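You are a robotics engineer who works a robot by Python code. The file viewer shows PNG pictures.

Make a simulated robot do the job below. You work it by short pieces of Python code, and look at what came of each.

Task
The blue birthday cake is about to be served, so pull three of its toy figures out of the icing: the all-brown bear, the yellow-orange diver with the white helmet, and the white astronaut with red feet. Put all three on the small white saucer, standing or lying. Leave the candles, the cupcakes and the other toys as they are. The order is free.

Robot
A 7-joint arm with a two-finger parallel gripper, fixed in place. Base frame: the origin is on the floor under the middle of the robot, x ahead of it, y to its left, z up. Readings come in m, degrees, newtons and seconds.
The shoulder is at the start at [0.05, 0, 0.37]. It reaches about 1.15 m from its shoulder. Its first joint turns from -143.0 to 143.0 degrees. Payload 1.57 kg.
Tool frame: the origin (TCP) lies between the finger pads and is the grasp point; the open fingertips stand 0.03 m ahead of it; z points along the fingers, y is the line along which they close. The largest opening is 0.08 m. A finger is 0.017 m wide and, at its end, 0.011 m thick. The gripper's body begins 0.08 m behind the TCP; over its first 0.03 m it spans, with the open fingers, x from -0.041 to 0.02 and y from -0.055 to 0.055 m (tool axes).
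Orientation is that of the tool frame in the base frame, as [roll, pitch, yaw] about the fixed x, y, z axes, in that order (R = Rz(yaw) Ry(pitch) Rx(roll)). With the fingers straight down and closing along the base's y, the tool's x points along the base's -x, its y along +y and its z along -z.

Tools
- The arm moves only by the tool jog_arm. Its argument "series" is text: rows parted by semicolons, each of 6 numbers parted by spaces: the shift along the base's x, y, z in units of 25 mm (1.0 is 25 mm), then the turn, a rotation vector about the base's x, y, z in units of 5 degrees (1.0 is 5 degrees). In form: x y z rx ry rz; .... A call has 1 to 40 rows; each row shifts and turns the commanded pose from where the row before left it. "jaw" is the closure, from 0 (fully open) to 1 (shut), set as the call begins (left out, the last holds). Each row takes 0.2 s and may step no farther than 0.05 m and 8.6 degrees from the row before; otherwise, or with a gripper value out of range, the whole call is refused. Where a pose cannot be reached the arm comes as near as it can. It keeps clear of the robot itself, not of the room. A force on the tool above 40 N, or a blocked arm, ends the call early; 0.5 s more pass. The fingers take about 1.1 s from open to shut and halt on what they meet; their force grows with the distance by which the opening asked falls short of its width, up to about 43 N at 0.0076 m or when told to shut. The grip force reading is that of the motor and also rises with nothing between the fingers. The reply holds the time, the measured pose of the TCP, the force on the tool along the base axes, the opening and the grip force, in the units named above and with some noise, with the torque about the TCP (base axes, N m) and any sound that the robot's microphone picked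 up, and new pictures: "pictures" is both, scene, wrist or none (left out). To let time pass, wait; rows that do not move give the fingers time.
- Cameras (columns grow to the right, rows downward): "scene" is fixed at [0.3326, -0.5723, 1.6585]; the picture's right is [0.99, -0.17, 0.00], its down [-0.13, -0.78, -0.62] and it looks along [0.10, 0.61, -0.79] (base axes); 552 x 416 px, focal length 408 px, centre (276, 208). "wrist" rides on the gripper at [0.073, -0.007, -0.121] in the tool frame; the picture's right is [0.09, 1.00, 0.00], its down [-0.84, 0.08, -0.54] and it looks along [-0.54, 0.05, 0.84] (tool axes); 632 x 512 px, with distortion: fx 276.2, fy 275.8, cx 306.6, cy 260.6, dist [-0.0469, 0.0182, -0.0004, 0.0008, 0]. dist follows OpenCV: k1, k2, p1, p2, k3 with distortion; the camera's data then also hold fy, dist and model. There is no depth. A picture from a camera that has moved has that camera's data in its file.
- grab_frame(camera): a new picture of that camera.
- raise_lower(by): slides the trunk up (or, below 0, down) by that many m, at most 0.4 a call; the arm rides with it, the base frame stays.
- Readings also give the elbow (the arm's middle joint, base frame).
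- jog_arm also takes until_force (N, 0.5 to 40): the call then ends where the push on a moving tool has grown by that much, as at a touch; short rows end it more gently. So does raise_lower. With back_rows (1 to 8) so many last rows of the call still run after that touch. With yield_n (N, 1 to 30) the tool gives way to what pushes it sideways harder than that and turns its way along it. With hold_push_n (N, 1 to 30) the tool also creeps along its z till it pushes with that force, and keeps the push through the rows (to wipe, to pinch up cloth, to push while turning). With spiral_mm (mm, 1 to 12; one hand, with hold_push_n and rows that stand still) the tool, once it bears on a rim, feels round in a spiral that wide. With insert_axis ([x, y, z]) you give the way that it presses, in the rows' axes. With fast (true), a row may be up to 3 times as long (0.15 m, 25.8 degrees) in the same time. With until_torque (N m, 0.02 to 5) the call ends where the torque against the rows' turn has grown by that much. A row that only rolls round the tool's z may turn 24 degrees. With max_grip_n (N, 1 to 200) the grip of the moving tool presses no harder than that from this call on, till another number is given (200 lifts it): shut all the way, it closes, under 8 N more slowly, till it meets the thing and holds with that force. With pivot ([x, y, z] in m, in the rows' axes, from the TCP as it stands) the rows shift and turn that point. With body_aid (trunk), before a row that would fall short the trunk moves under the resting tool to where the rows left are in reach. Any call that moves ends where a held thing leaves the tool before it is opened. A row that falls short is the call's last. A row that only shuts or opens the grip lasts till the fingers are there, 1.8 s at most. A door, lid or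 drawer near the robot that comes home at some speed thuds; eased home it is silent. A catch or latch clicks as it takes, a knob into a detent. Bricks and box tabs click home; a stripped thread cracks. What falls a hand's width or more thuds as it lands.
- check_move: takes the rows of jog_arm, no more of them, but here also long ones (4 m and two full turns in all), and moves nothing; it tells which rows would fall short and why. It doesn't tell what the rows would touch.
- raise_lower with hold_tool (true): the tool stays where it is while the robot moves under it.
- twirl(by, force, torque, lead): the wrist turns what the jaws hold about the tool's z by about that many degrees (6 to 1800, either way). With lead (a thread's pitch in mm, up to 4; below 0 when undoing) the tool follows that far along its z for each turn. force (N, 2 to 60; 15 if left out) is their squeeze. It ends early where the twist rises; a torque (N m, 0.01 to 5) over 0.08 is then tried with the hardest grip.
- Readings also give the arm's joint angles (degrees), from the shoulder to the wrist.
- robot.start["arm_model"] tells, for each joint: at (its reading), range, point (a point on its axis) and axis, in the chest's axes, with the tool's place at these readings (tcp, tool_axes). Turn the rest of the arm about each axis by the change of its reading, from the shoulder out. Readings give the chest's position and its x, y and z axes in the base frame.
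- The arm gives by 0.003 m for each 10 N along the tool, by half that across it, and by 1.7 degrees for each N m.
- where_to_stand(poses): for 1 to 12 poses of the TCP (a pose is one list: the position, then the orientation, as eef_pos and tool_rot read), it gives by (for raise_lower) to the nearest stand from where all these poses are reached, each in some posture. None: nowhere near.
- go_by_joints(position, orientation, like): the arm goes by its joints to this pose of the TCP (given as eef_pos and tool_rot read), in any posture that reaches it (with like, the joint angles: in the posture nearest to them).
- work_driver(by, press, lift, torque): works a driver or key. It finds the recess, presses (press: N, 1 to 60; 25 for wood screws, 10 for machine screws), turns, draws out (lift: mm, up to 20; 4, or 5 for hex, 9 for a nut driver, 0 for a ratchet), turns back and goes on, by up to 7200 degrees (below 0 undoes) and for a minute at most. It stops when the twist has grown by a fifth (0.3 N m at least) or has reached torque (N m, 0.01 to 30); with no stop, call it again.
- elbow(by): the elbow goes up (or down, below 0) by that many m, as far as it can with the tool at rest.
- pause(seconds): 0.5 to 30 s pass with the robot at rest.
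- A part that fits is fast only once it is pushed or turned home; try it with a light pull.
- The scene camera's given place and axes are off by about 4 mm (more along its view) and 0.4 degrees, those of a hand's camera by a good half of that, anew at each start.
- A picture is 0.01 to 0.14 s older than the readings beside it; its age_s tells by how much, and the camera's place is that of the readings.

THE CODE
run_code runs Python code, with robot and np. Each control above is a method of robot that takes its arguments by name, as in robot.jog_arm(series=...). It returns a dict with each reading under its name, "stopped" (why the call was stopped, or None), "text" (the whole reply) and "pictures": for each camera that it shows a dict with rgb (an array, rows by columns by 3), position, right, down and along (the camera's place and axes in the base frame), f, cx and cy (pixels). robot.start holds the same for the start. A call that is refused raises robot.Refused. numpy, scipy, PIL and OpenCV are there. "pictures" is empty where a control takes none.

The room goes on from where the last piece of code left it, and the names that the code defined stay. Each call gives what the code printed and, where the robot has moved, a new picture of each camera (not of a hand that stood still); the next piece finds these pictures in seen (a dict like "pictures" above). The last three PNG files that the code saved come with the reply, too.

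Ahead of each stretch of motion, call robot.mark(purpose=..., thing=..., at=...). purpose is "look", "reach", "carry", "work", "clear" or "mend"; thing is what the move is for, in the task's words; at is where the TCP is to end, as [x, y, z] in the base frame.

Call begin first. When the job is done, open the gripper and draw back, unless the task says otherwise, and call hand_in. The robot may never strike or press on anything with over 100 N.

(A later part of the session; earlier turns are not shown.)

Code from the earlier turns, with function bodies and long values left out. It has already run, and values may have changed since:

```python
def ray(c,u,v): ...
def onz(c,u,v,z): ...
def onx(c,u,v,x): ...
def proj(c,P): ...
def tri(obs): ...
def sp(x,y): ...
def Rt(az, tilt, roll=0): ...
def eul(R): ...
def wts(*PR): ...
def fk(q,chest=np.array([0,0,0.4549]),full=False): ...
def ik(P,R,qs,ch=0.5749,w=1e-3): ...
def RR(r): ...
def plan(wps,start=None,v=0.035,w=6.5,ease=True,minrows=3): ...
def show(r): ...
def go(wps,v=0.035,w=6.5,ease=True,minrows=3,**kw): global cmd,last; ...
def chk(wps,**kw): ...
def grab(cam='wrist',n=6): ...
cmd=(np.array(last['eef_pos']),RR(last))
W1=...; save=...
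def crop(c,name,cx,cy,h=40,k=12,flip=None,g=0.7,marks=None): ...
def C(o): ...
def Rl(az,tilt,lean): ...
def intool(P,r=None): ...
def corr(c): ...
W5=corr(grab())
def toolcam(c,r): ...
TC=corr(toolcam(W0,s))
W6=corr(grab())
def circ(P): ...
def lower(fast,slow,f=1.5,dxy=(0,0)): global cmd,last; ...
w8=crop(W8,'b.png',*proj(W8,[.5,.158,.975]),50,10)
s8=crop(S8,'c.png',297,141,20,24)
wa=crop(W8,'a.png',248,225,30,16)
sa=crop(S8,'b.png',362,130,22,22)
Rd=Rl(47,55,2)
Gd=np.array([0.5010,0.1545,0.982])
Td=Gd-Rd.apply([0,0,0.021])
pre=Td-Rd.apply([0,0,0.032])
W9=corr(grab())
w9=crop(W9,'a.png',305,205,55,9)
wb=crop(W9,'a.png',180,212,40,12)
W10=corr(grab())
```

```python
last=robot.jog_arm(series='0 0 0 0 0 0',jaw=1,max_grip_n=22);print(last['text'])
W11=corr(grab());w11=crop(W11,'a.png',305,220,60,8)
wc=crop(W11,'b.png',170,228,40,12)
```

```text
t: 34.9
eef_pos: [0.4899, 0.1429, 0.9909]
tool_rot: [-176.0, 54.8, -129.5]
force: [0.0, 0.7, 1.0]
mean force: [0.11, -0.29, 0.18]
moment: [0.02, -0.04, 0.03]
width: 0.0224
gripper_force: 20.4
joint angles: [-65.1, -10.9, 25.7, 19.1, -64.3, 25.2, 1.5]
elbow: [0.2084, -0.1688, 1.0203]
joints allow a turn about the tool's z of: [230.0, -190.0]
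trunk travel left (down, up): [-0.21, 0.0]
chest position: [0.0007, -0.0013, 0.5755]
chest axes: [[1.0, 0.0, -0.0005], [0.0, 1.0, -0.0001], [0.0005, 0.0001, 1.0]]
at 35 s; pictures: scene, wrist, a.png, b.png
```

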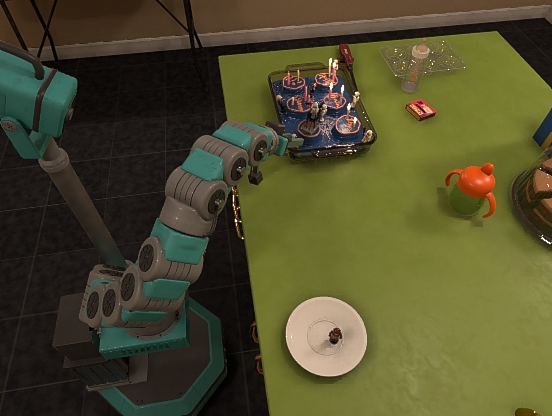

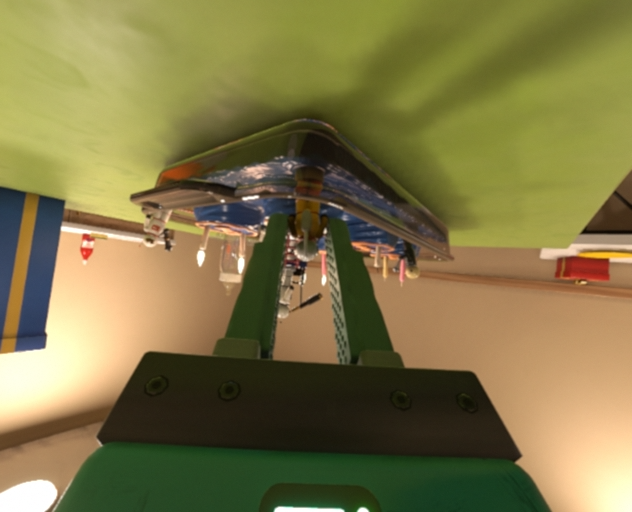

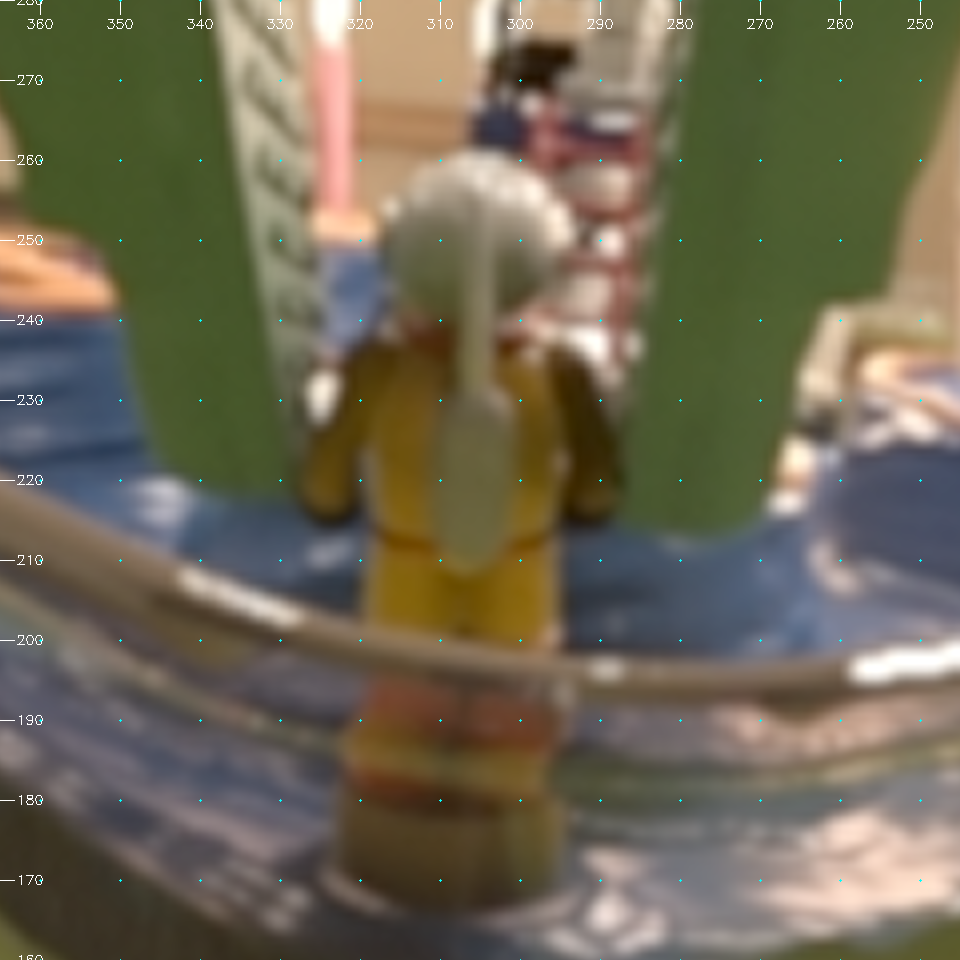

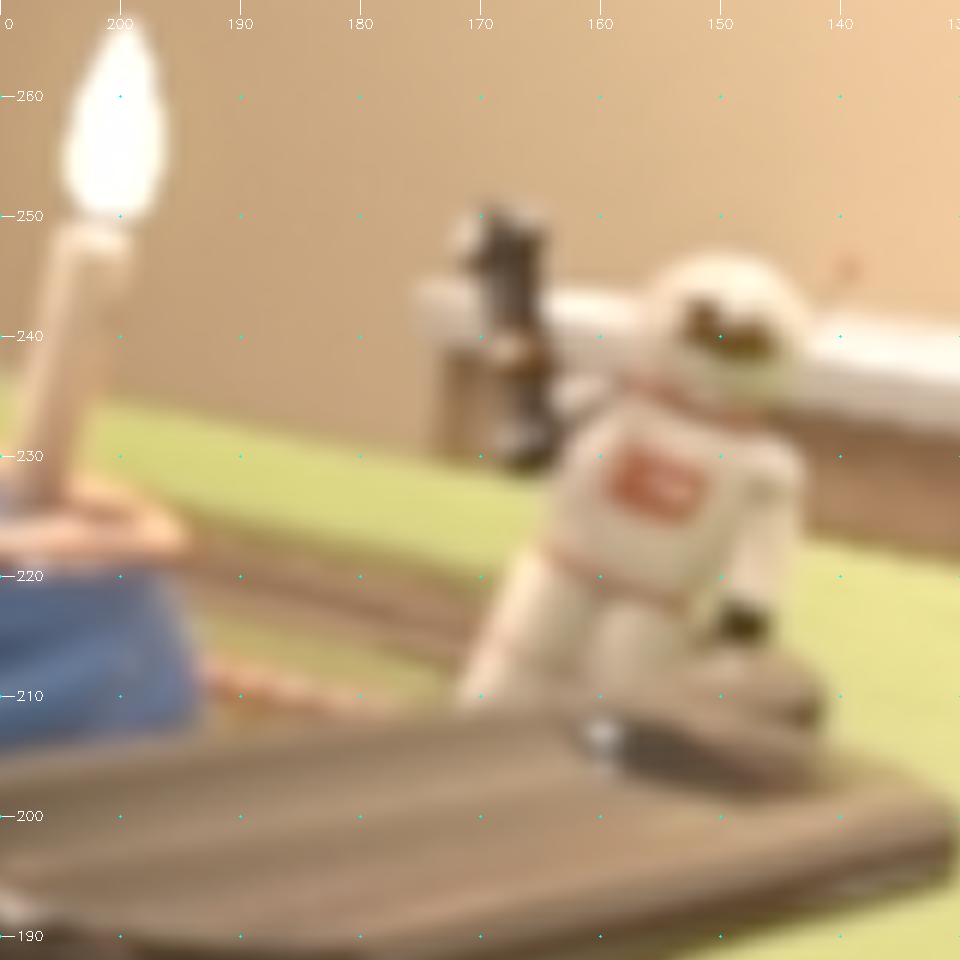

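```python
base_d=intool([0.5061,0.1551,0.9428]);head_d=intool([0.4995,0.1527,0.9895]);print(base_d,head_d)
P=cmd[0].copy()
robot.mark(purpose='work',thing='yellow-orange diver with the white helmet',at=[float(a) for a in P+[-.004,-.002,.047]])
go([(P+[-.0017,-.0008,.012],Rd),(P+[-.004,-.002,.047],Rd)],v=0.006)
W12=corr(grab());w12=crop(W12,'a.png',305,220,60,8)
wd=crop(W12,'b.png',175,190,40,12)
```

```text
[ 0.0279 -0.0017  0.0441] [-0.0067 -0.0003  0.012 ]
t: 37.2
eef_pos: [0.4861, 0.1391, 1.0379]
tool_rot: [-176.0, 54.8, -129.5]
force: [-0.3, 0.0, 0.1]
moment: [0.0, -0.02, -0.03]
width: 0.0224
gripper_force: 20.8
joint angles: [-71.7, -9.9, 21.1, 16.2, -58.8, 27.2, -1.8]
elbow: [0.2039, -0.1562, 1.0518]
joints allow a turn about the tool's z of: [220.0, -190.0]
trunk travel left (down, up): [-0.21, 0.0]
chest position: [0.0007, -0.0013, 0.5755]
chest axes: [[1.0, 0.0, -0.0006], [0.0, 1.0, -0.0002], [0.0006, 0.0002, 1.0]]
cmd [0.4857 0.14   1.0398] rot err [-0.3055 -0.1318  0.2246]
at 37 s; pictures: scene, wrist, a.png, b.png
```

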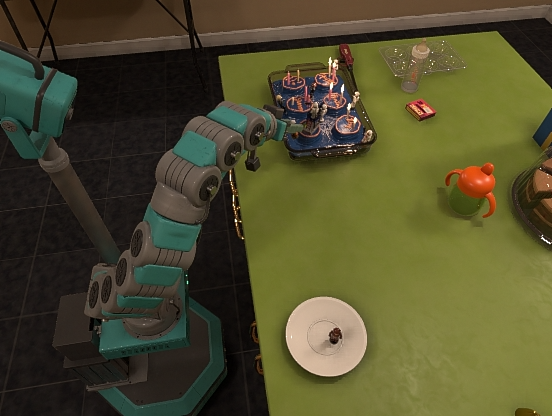

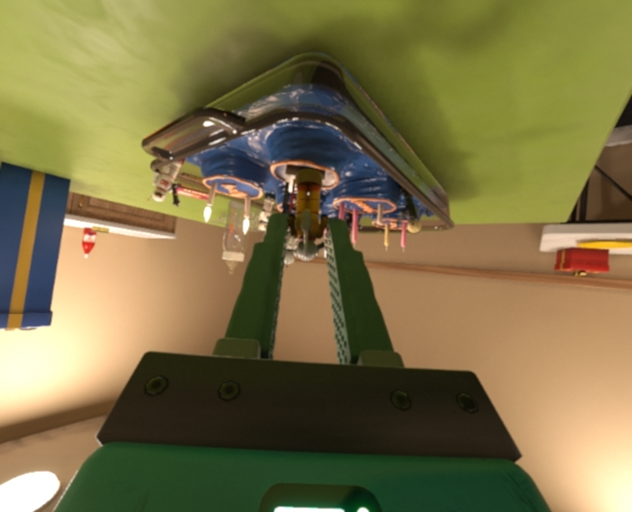

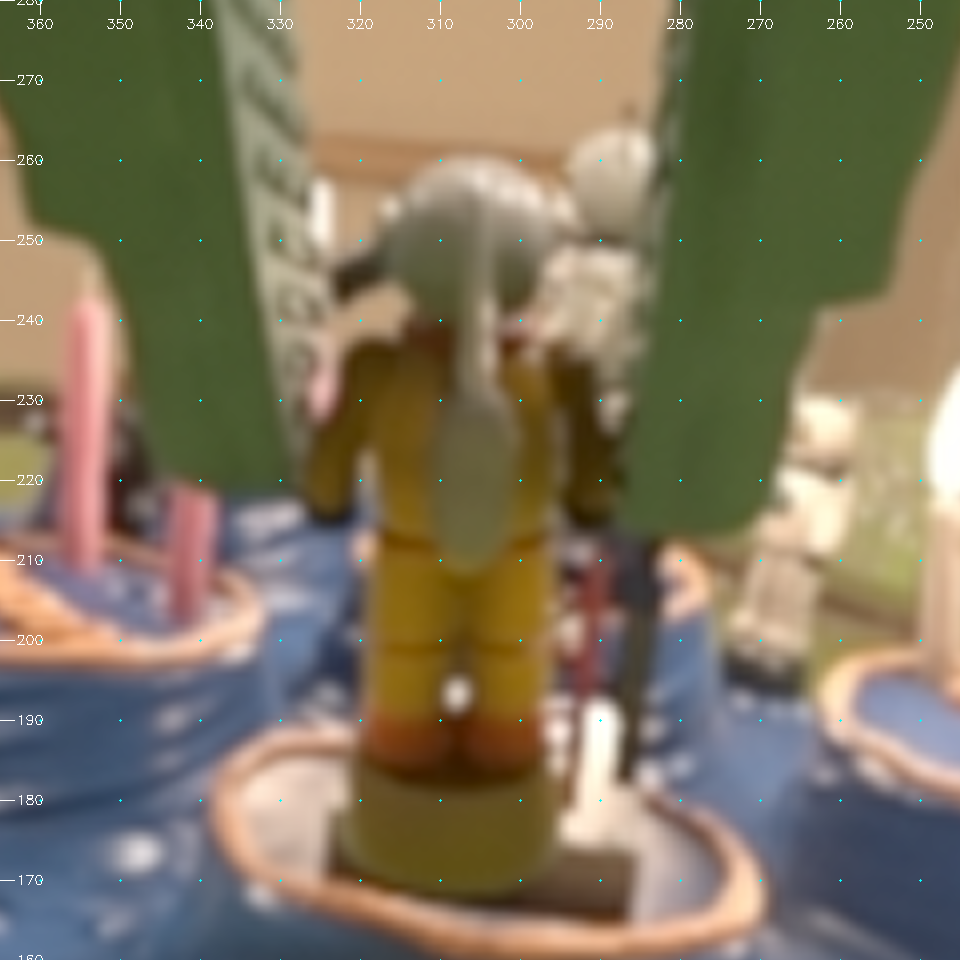

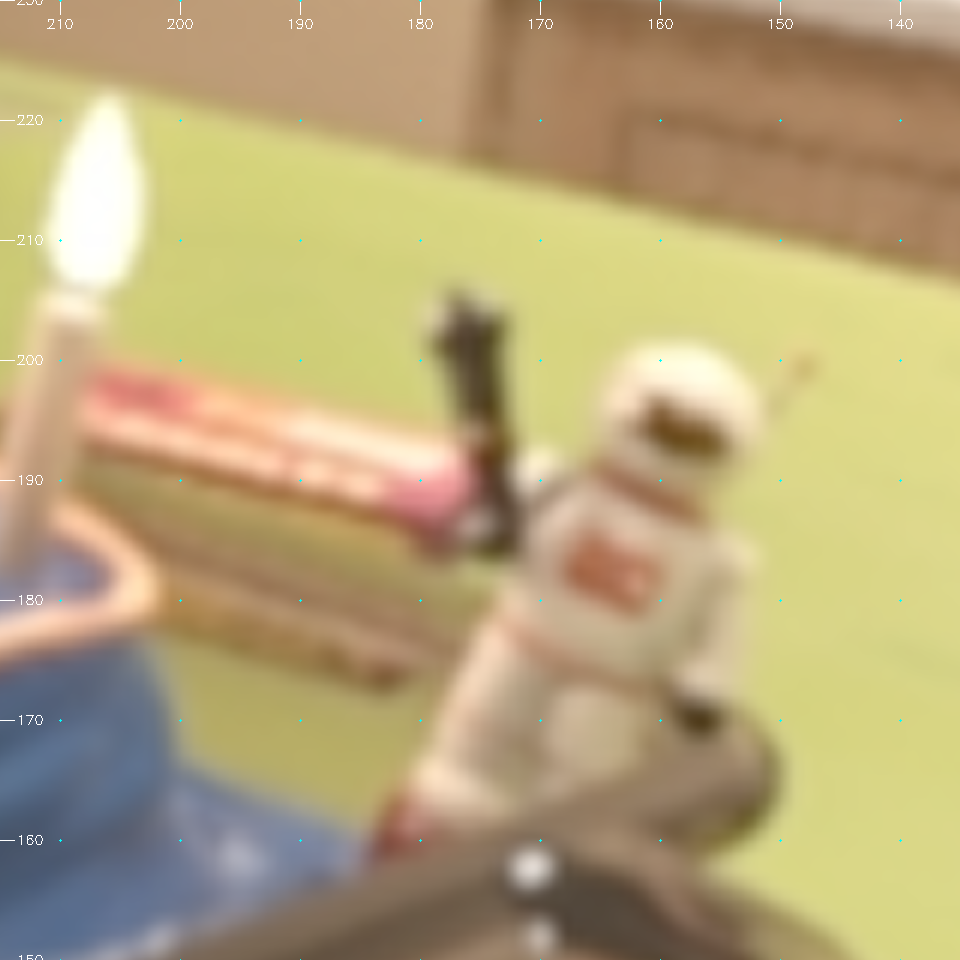

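```python
A={}
for n,o in [('head',[wb(653,325),wc(727,330),wd(682,415),sa(640,530)]),
 ('visor',[wb(655,335),wc(730,332),wd(682,428),sa(612,570)]),
 ('patch',[wb(590,470),wc(657,483),wd(613,572),wa(527,360),sa(570,622)]),
 ('lhand',[wb(665,598),wc(742,623),wd(695,715),wa(597,482),sa(578,705)]),
 ('rhand',[wb(480,440),wc(527,445),wd(490,532),sa(515,590)]),
 ('wrench',[wb(452,232),wc(500,225),wd(468,312),sa(515,415)]),
 ('rfoot',[wd(405,835),wa(360,645),sa(460,745)]),
 ('antenna',[wb(765,272),wc(850,268),wd(806,367)]),
 ('candle top',[wb(88,238),wc(97,238),wd(75,308),sa(310,325)]),
 ('candle bot',[wb(38,488),wc(38,500),wd(15,565),sa(272,455)]),
 ('flame top',[wb(130,35),wc(128,20),wd(110,95),sa(330,160)])]:
    X,e=tri(o);A[n]=X;print(n,X,e)
print('cam',W12['position'])
for X,Y in[(500,775),(650,765),(735,730),(772,650),(770,570),(715,450),(600,240)]: print(onz(*sa(X,Y),0.961))
crop(W5,'a.png',190,160,45,10)
crop(W1,'b.png',235,222,30,16)
```

```text
head [0.685  0.1385 0.9889] [0.0013, 0.0012, 0.0008, 0.0015]
visor [0.6805 0.136  0.9883] [0.0012, 0.0004, 0.0011, 0.0005]
patch [0.6793 0.1394 0.9757] [0.0011, 0.0006, 0.0011, 0.0011, 0.0011]
lhand [0.6802 0.1325 0.9663] [0.0013, 0.0011, 0.0009, 0.0015, 0.0035]
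rhand [0.6748 0.1477 0.9766] [0.0012, 0.0004, 0.0012, 0.001]
wrench [0.674  0.1527 0.9949] [0.0013, 0.0009, 0.0008, 0.0015]
rfoot [0.6742 0.1507 0.9487] [0.0013, 0.0016, 0.0004]
antenna [0.6885 0.1306 0.9947] [0.0014, 0.0006, 0.0008]
candle top [0.6586 0.1793 0.9893] [0.0012, 0.0006, 0.0009, 0.0002]
candle bot [0.659  0.1821 0.9659] [0.0014, 0.0005, 0.0012, 0.0017]
flame top [0.6594 0.1799 1.0088] [0.0023, 0.0015, 0.0013, 0.0033]
cam [0.3931 0.0312 1.0486]
[0.6716 0.1332 0.961 ]
[0.6888 0.1319 0.961 ]
[0.7001 0.1359 0.961 ]
[0.7085 0.148  0.961 ]
[0.7125 0.1611 0.961 ]
[0.7127 0.1822 0.961 ]
[0.7109 0.2206 0.961 ]
at 37 s; pictures: a.png, b.png
```

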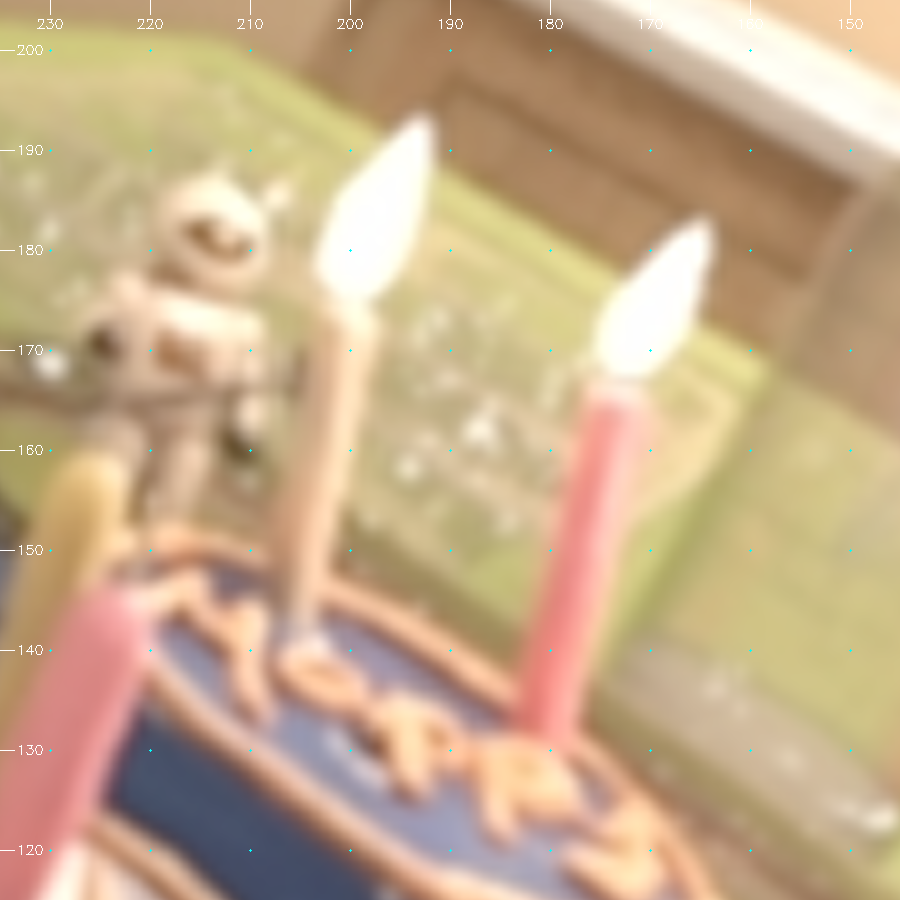

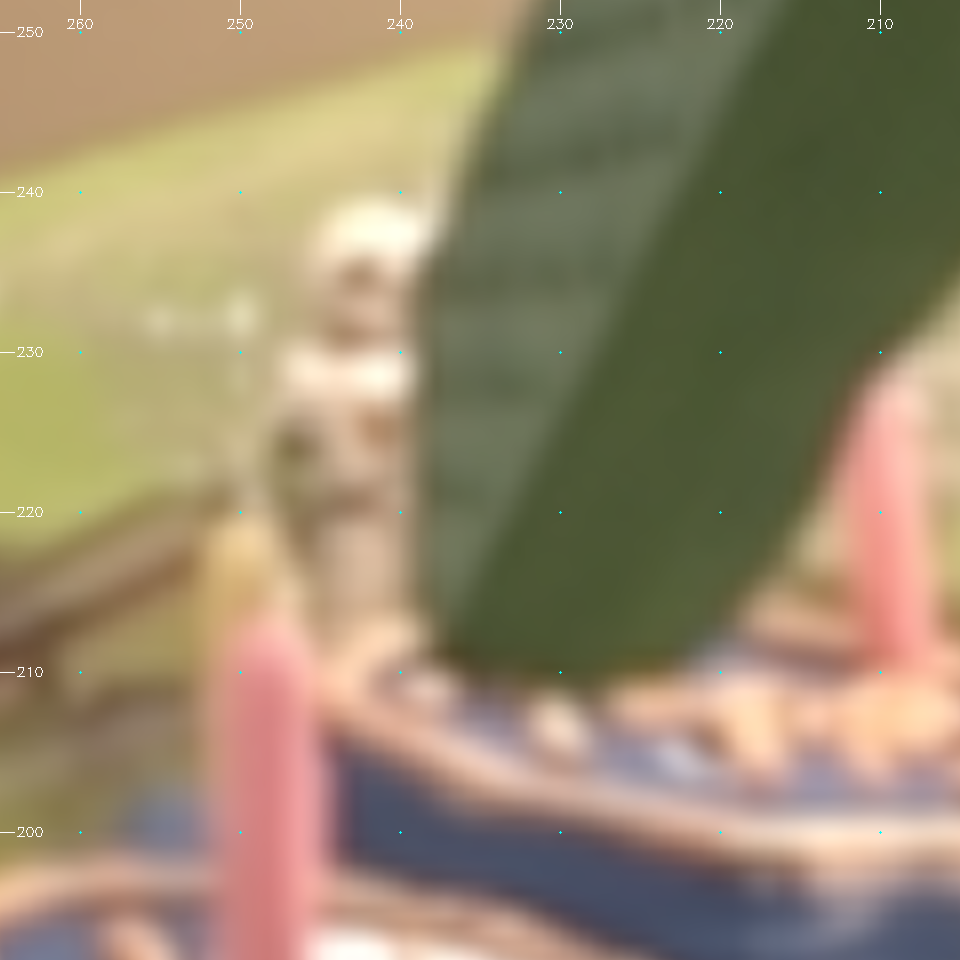

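```python
SC=np.array([0.4703,-0.3135,0.918]);bear=np.array([0.4835,-0.3225])-SC[:2]
def u(a): return np.array([np.cos(np.radians(a)),np.sin(np.radians(a))])
def figpts(c,face,hw,hd): 
    t=np.linspace(0,2*np.pi,24,endpoint=False);return c+np.outer(np.cos(t)*hd,u(face))+np.outer(np.sin(t)*hw,u(face+90))
def clr(pts,c,a,hw):
    f=(pts-c)@u(a);l=np.abs((pts-c)@u(a+90))
    df=np.maximum(f-0.0145,-0.025-f);dl=l-hw
    return np.min(np.where((df<0)&(dl<0),np.maximum(df,dl),np.hypot(np.maximum(df,0),np.maximum(dl,0))))
bp=figpts(bear,-123,.011,.007);res=[]
for ad in(-60,-45,-30,-15,0):
  for aa in(-60,-45,-30,-15,0,15):
    best=(-1,)
    for td in range(0,360,10):
        cd=0.0185*u(td);c1=clr(bp,cd,ad,.0275)
        if c1<best[0]: continue
        al=np.r_[bp,figpts(cd,ad,.012,.009)]
        for ta in range(0,360,10):
            c=min(c1,clr(al,0.0185*u(ta),aa,.029))
            if c>best[0]: best=(round(c,4),ad,aa,td,ta)
    res.append(best)
for r in sorted(res,reverse=True): print(r)
```

```text
(np.float64(0.0015), -60, 15, 70, 180)
(np.float64(0.0005), -45, 15, 80, 190)
(np.float64(-0.0009), 0, -60, 230, 120)
(np.float64(-0.0009), -60, 0, 70, 180)
(np.float64(-0.0018), -30, 15, 90, 190)
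(np.float64(-0.0018), -45, 0, 70, 200)
(np.float64(-0.0018), -60, -15, 60, 160)
(np.float64(-0.0019), 0, -45, 240, 130)
(np.float64(-0.0023), -15, -60, 230, 140)
(np.float64(-0.0032), -30, 0, 80, 170)
(np.float64(-0.0032), -30, -60, 220, 110)
(np.float64(-0.0041), -60, -30, 50, 170)
(np.float64(-0.0042), -15, 15, 100, 190)
(np.float64(-0.0042), -15, -45, 230, 130)
(np.float64(-0.0042), -45, -15, 70, 160)
(np.float64(-0.0044), 0, -30, 240, 80)
(np.float64(-0.0048), -30, -45, 220, 60)
(np.float64(-0.0048), -60, -45, 50, 210)
(np.float64(-0.0049), -45, -30, 60, 220)
(np.float64(-0.0049), -45, -60, 210, 50)
(np.float64(-0.0052), -15, 0, 100, 250)
(np.float64(-0.0052), -15, -30, 230, 80)
(np.float64(-0.0053), 0, -15, 250, 90)
(np.float64(-0.0053), -15, -15, 240, 90)
(np.float64(-0.0053), -30, -15, 90, 240)
(np.float64(-0.0053), -45, -45, 210, 60)
(np.float64(-0.0056), 0, 15, 110, 260)
(np.float64(-0.0062), 0, 0, 110, 250)
(np.float64(-0.0062), -30, -30, 80, 220)
(np.float64(-0.0062), -60, -60, 50, 190)
at 37 s; pictures: none, as the robot has not moved
```

```python
S12=corr(grab('scene',10));s12=crop(S12,'a.png',327,337,25,20,marks=[[0.4835,-0.3225,0.922],[0.4835,-0.3225,0.963]])
rimpx=[(179.5,97),(458,105),(330,200),(210,160),(430,162),(200,40),(440,52)]
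for z in(0.925,0.93,0.935): print(z,circ([onz(W6,a,b,z) for a,b in rimpx]))
bp=figpts(bear,-123,.0105,.006);res=[]
for ad in(-60,-50,-40,-30,-15,0,15):
  for aa in(-60,-45,-30,-15,0,10,20):
    best=(-1,)
    for td in range(0,360,10):
        cd=0.020*u(td);c1=clr(bp,cd,ad,.025)
        if c1<best[0]: continue
        al=np.r_[bp,figpts(cd,ad,.0115,.008)]
        for ta in range(0,360,10):
            c=min(c1,clr(al,0.020*u(ta),aa,.026))
            if c>best[0]: best=(float(round(c,4)),ad,aa,td,ta)
    res.append(best)
for r in sorted(res,reverse=True)[:22]: print(r)
for a in(-60,-45,0,10,20): print(a,wts(([.46,-.31,.97],Rt(a,47)),([.46,-.31,1.02],Rt(a,47))),ik(np.array([.46,-.31,.97]),Rt(a,47),[-35,-8,22,15,-88,32,27]))
```

```text
0.925 (array([ 0.478, -0.318]), np.float64(0.07701542197745907))
0.93 (array([ 0.4724, -0.3148]), np.float64(0.07355249832739232))
0.935 (array([ 0.4668, -0.3116]), np.float64(0.07008957467732643))
(0.0042, -60, 20, 80, 200)
(0.0036, -50, 20, 80, 190)
(0.003, -60, 10, 70, 210)
(0.0017, 15, -60, 240, 140)
(0.0017, 0, -60, 230, 120)
(0.0017, -40, 20, 90, 200)
(0.0017, -50, 10, 80, 190)
(0.0017, -60, 0, 70, 180)
(0.0013, 15, -45, 230, 80)
(0.001, -40, 10, 80, 180)
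(0.0009, 15, -30, 240, 90)
(0.0009, -30, 20, 90, 220)
(0.0007, -50, 0, 70, 200)
(0.0004, 0, -30, 230, 90)
(0.0004, 0, -45, 230, 80)
(0.0004, -60, -15, 80, 220)
(0.0004, -60, -30, 70, 210)
(0.0002, -15, -60, 190, 60)
(0.0002, -30, -60, 200, 60)
(-0.0001, -40, -60, 200, 60)
(-0.0001, -50, -15, 70, 220)
(-0.0001, -50, -30, 70, 210)
-60 0.0 (array([-27.1,  -4.4,  20.2,  15. , -91.7,  32.3,  48.1]), 0.0)
-45 0.0 (array([-28.1,  -7.2,  22.6,  15.5, -91.3,  30.9,  34.8]), 0.0)
0 0.0 (array([-23.4,  -6.7,  25.5,   4.7, -60.9,  33.4, -40.3]), 0.0)
10 0.0 (array([-10.9,  -1.6,  24.7,   0.9, -39.2,  38.4, -57.1]), 0.0)
20 0.0 (array([ 26.8,   4. ,  17.5,   5.8,   7.3,  39. , -58.3]), 0.0)
at 37 s; pictures: scene, wrist, a.png
```

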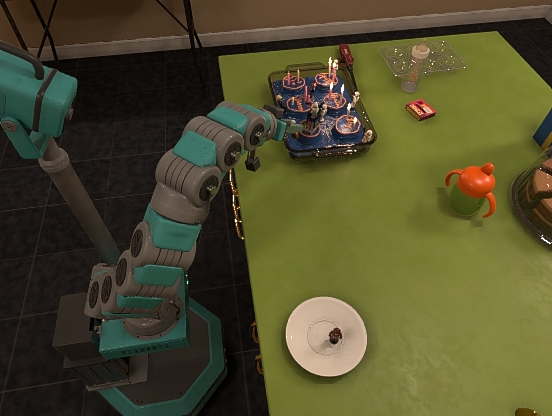

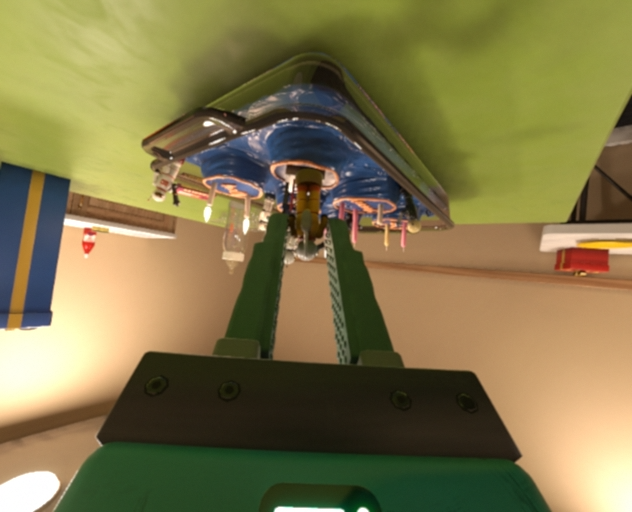

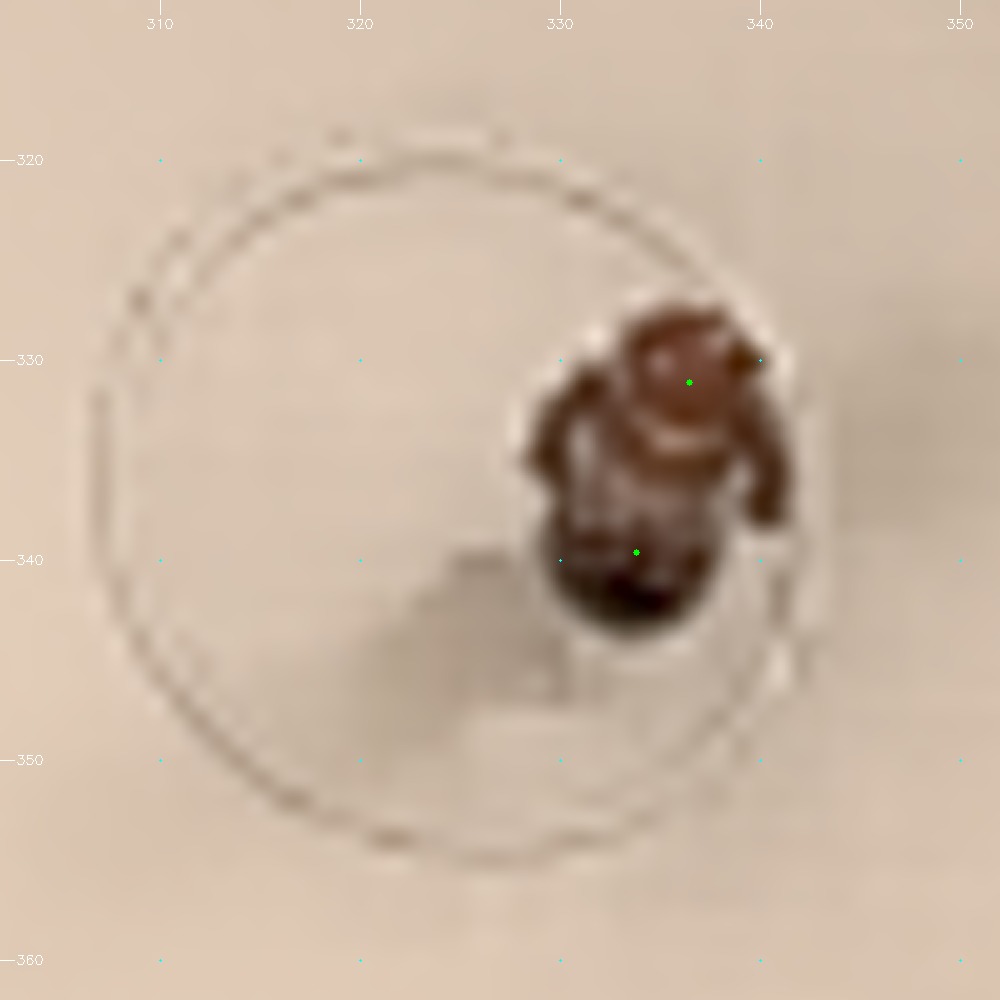

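```python
p,d=ray(TC,308.3,178.5)
base_d=p+d*((np.array([0.0263,-0.0015,0.0427])-p)@d);print(base_d)
Rq=Rt(-57,47)
cd=SC+np.r_[0.0198*u(80),0.004]
Tq=cd-Rq.apply(base_d);print(Tq)
wp=[([0.465,-0.10,1.045],Rt(-8,50)),(Tq+[-0.006,0.009,0.022],Rq)]
pp,rr=chk(wp,v=0.036,w=7)
robot.mark(purpose='carry',thing='yellow-orange diver with the white helmet',at=[float(a) for a in Tq])
print(np.array([p+r.apply(base_d) for p,r in zip(pp,rr)]))
if 'every row' in robot.check_move(series=plan(wp,v=0.036,w=7)[0])['text']:
    go(wp,v=0.036,w=7)
    W13=corr(grab());w13=crop(W13,'a.png',305,180,110,5)
    S13=corr(grab('scene'));s13=crop(S13,'b.png',326,325,35,14)
```

```text
[ 0.0267 -0.0029  0.0429]
[ 0.469  -0.2814  0.9708]
17 rows every row is in reach
[[ 0.5024  0.1515  0.9935]
 [ 0.5014  0.1399  0.994 ]
 [ 0.4993  0.1156  0.995 ]
 [ 0.4961  0.0815  0.9961]
 [ 0.493   0.0481  0.9968]
 [ 0.4899  0.0155  0.9972]
 [ 0.487  -0.0163  0.9973]
 [ 0.4843 -0.0473  0.9973]
 [ 0.4819 -0.0773  0.9972]
 [ 0.48   -0.1064  0.997 ]
 [ 0.4785 -0.1345  0.9952]
 [ 0.4769 -0.1617  0.9908]
 [ 0.4752 -0.1881  0.9842]
 [ 0.4734 -0.2136  0.9759]
 [ 0.4715 -0.2382  0.9661]
 [ 0.4696 -0.2618  0.9555]
 [ 0.4683 -0.2777  0.9477]
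 [ 0.4677 -0.285   0.944 ]]
t: 41.0
eef_pos: [0.4629, -0.2715, 0.9923]
tool_rot: [-179.6, 47.2, 123.5]
force: [0.2, 0.5, -0.3]
moment: [0.03, 0.0, 0.01]
width: 0.0224
gripper_force: 21.0
joint angles: [-28.1, -4.5, 16.2, 17.0, -82.5, 33.0, 54.7]
elbow: [0.1359, -0.1273, 1.0848]
joints allow a turn about the tool's z of: [120.0, -230.0]
trunk travel left (down, up): [-0.21, 0.0]
chest position: [0.0006, -0.0014, 0.5754]
chest axes: [[1.0, 0.0, -0.0004], [0.0, 1.0, -0.0001], [0.0004, 0.0001, 1.0]]
cmd [ 0.463  -0.2724  0.9928] rot err [-0.3166  0.1181  0.207 ]
at 41 s; pictures: scene, wrist, a.png, b.png
```

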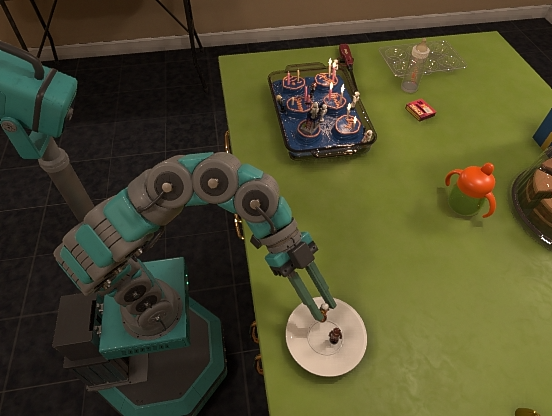

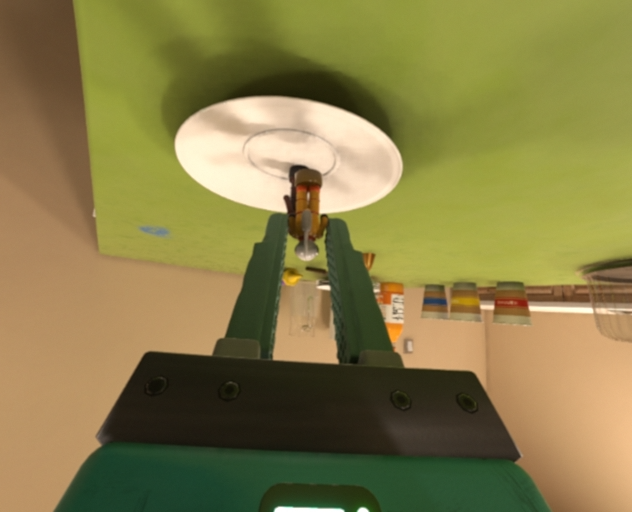

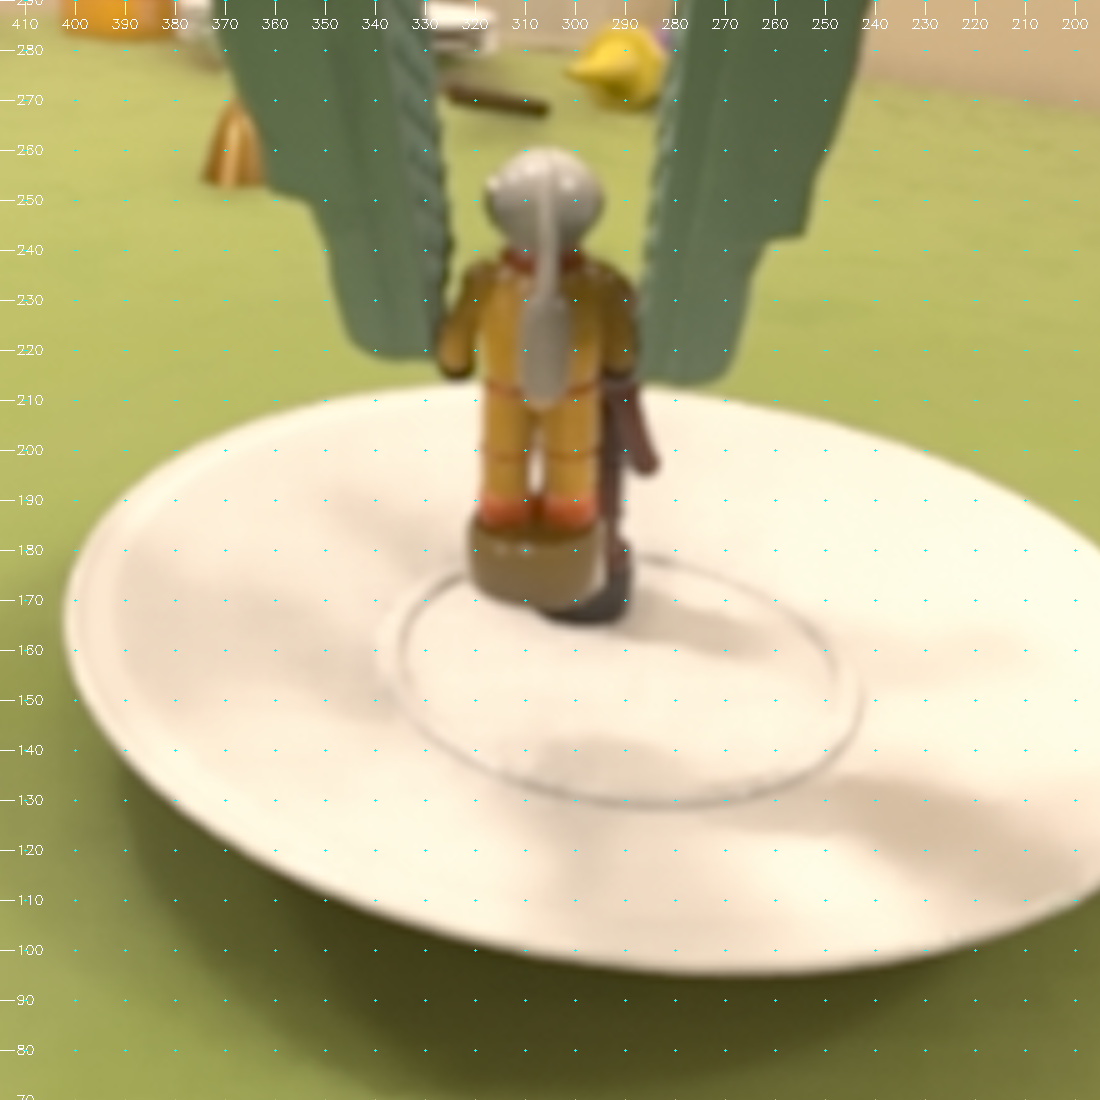

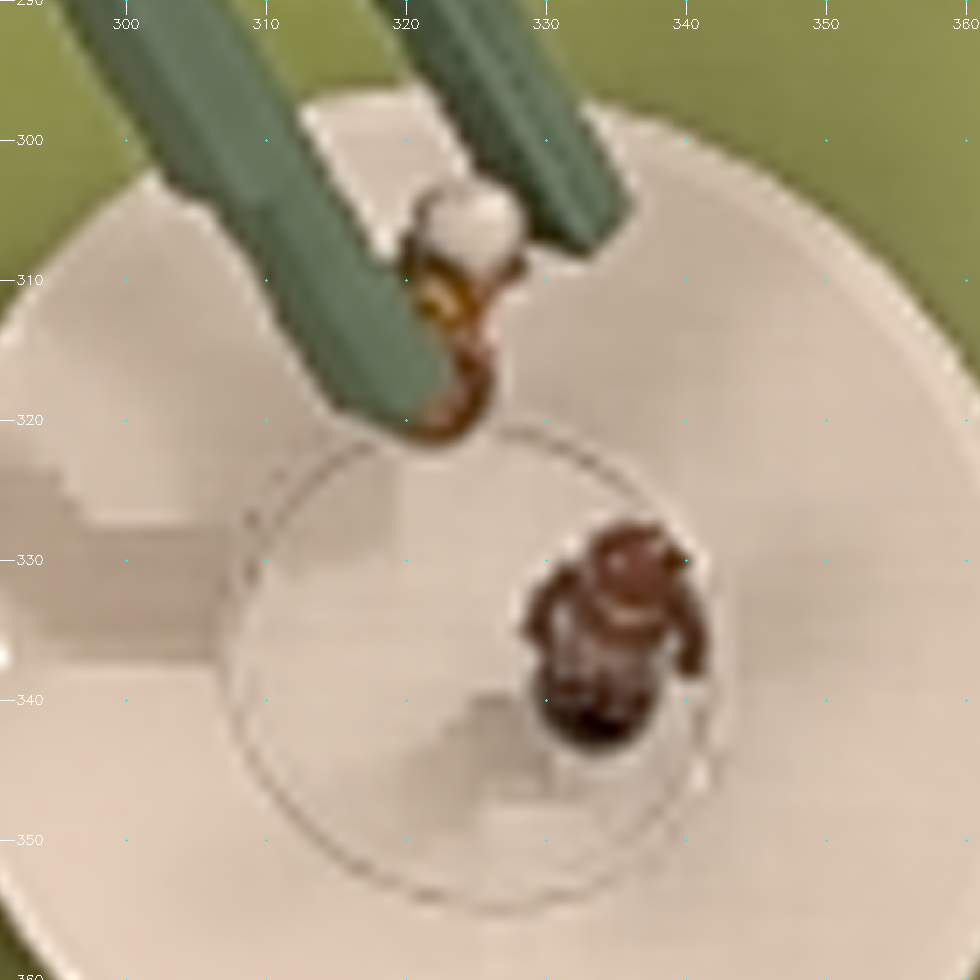

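```python
hb=tri([w13(545,200),s13(471,226)]);bb=tri([w13(533,557),s13(432,383)]);print(hb,bb)
print('bear base',tri([w13(582,580),s13(596,690)]))
for z in(0.918,0.92,0.922):
    print(z,circ([onz(*w13(X,Y),z) for X,Y in[(400,655),(440,587),(680,562),(790,610),(838,675)]]),circ([onz(*w13(X,Y),z) for X,Y in[(380,660),(470,760),(650,805),(800,780),(862,700)]]),circ([onz(*s13(X,Y),z) for X,Y in[(224,660),(320,465),(560,450),(690,790),(500,909),(320,850)]]))
```

```text
(array([ 0.4693, -0.2841,  0.9877]), [0.0, 0.0]) (array([ 0.4681, -0.2858,  0.9442]), [0.0003, 0.0003])
bear base (array([ 0.4838, -0.3215,  0.9219]), [0.0006, 0.0006])
0.918 (array([ 0.4725, -0.3143]), np.float64(0.030560621227329565)) (array([ 0.4723, -0.3143]), np.float64(0.03347212869522396)) (array([ 0.4684, -0.3139]), np.float64(0.03243559309340301))
0.92 (array([ 0.4707, -0.3114]), np.float64(0.029963734093983018)) (array([ 0.4705, -0.3113]), np.float64(0.03281837618163905)) (array([ 0.4681, -0.3146]), np.float64(0.03234798852056901))
0.922 (array([ 0.4689, -0.3084]), np.float64(0.029366846960637696)) (array([ 0.4688, -0.3083]), np.float64(0.032164623668059965)) (array([ 0.4677, -0.3153]), np.float64(0.03226038394773155))
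at 41 s; pictures: none, as the robot has not moved
```

```python
lower(0.0175,0.011,dxy=(0.0053,-0.0082))
W14=corr(grab());w14=crop(W14,'a.png',295,200,80,6)
S14=corr(grab('scene'));s14=crop(S14,'b.png',326,325,35,14)
```

```text
t: 44.1
eef_pos: [0.4678, -0.2818, 0.9703]
tool_rot: [-179.7, 47.2, 123.5]
force: [0.8, 0.4, -0.3]
moment: [0.02, -0.03, -0.02]
width: 0.0224
gripper_force: 21.0
joint angles: [-25.2, -4.7, 17.6, 18.2, -83.5, 32.1, 56.9]
elbow: [0.1348, -0.1406, 1.0761]
joints allow a turn about the tool's z of: [120.0, -230.0]
trunk travel left (down, up): [-0.211, -0.001]
chest position: [0.0006, -0.0014, 0.5753]
chest axes: [[1.0, 0.0, -0.0003], [0.0, 1.0, 0.0], [0.0003, 0.0, 1.0]]
stopped in row 13: the force on the tool changed by as much as was asked; the commanded pose now lies on the row's line, as far along as the tool got
at 44 s; pictures: scene, wrist, a.png, b.png
```

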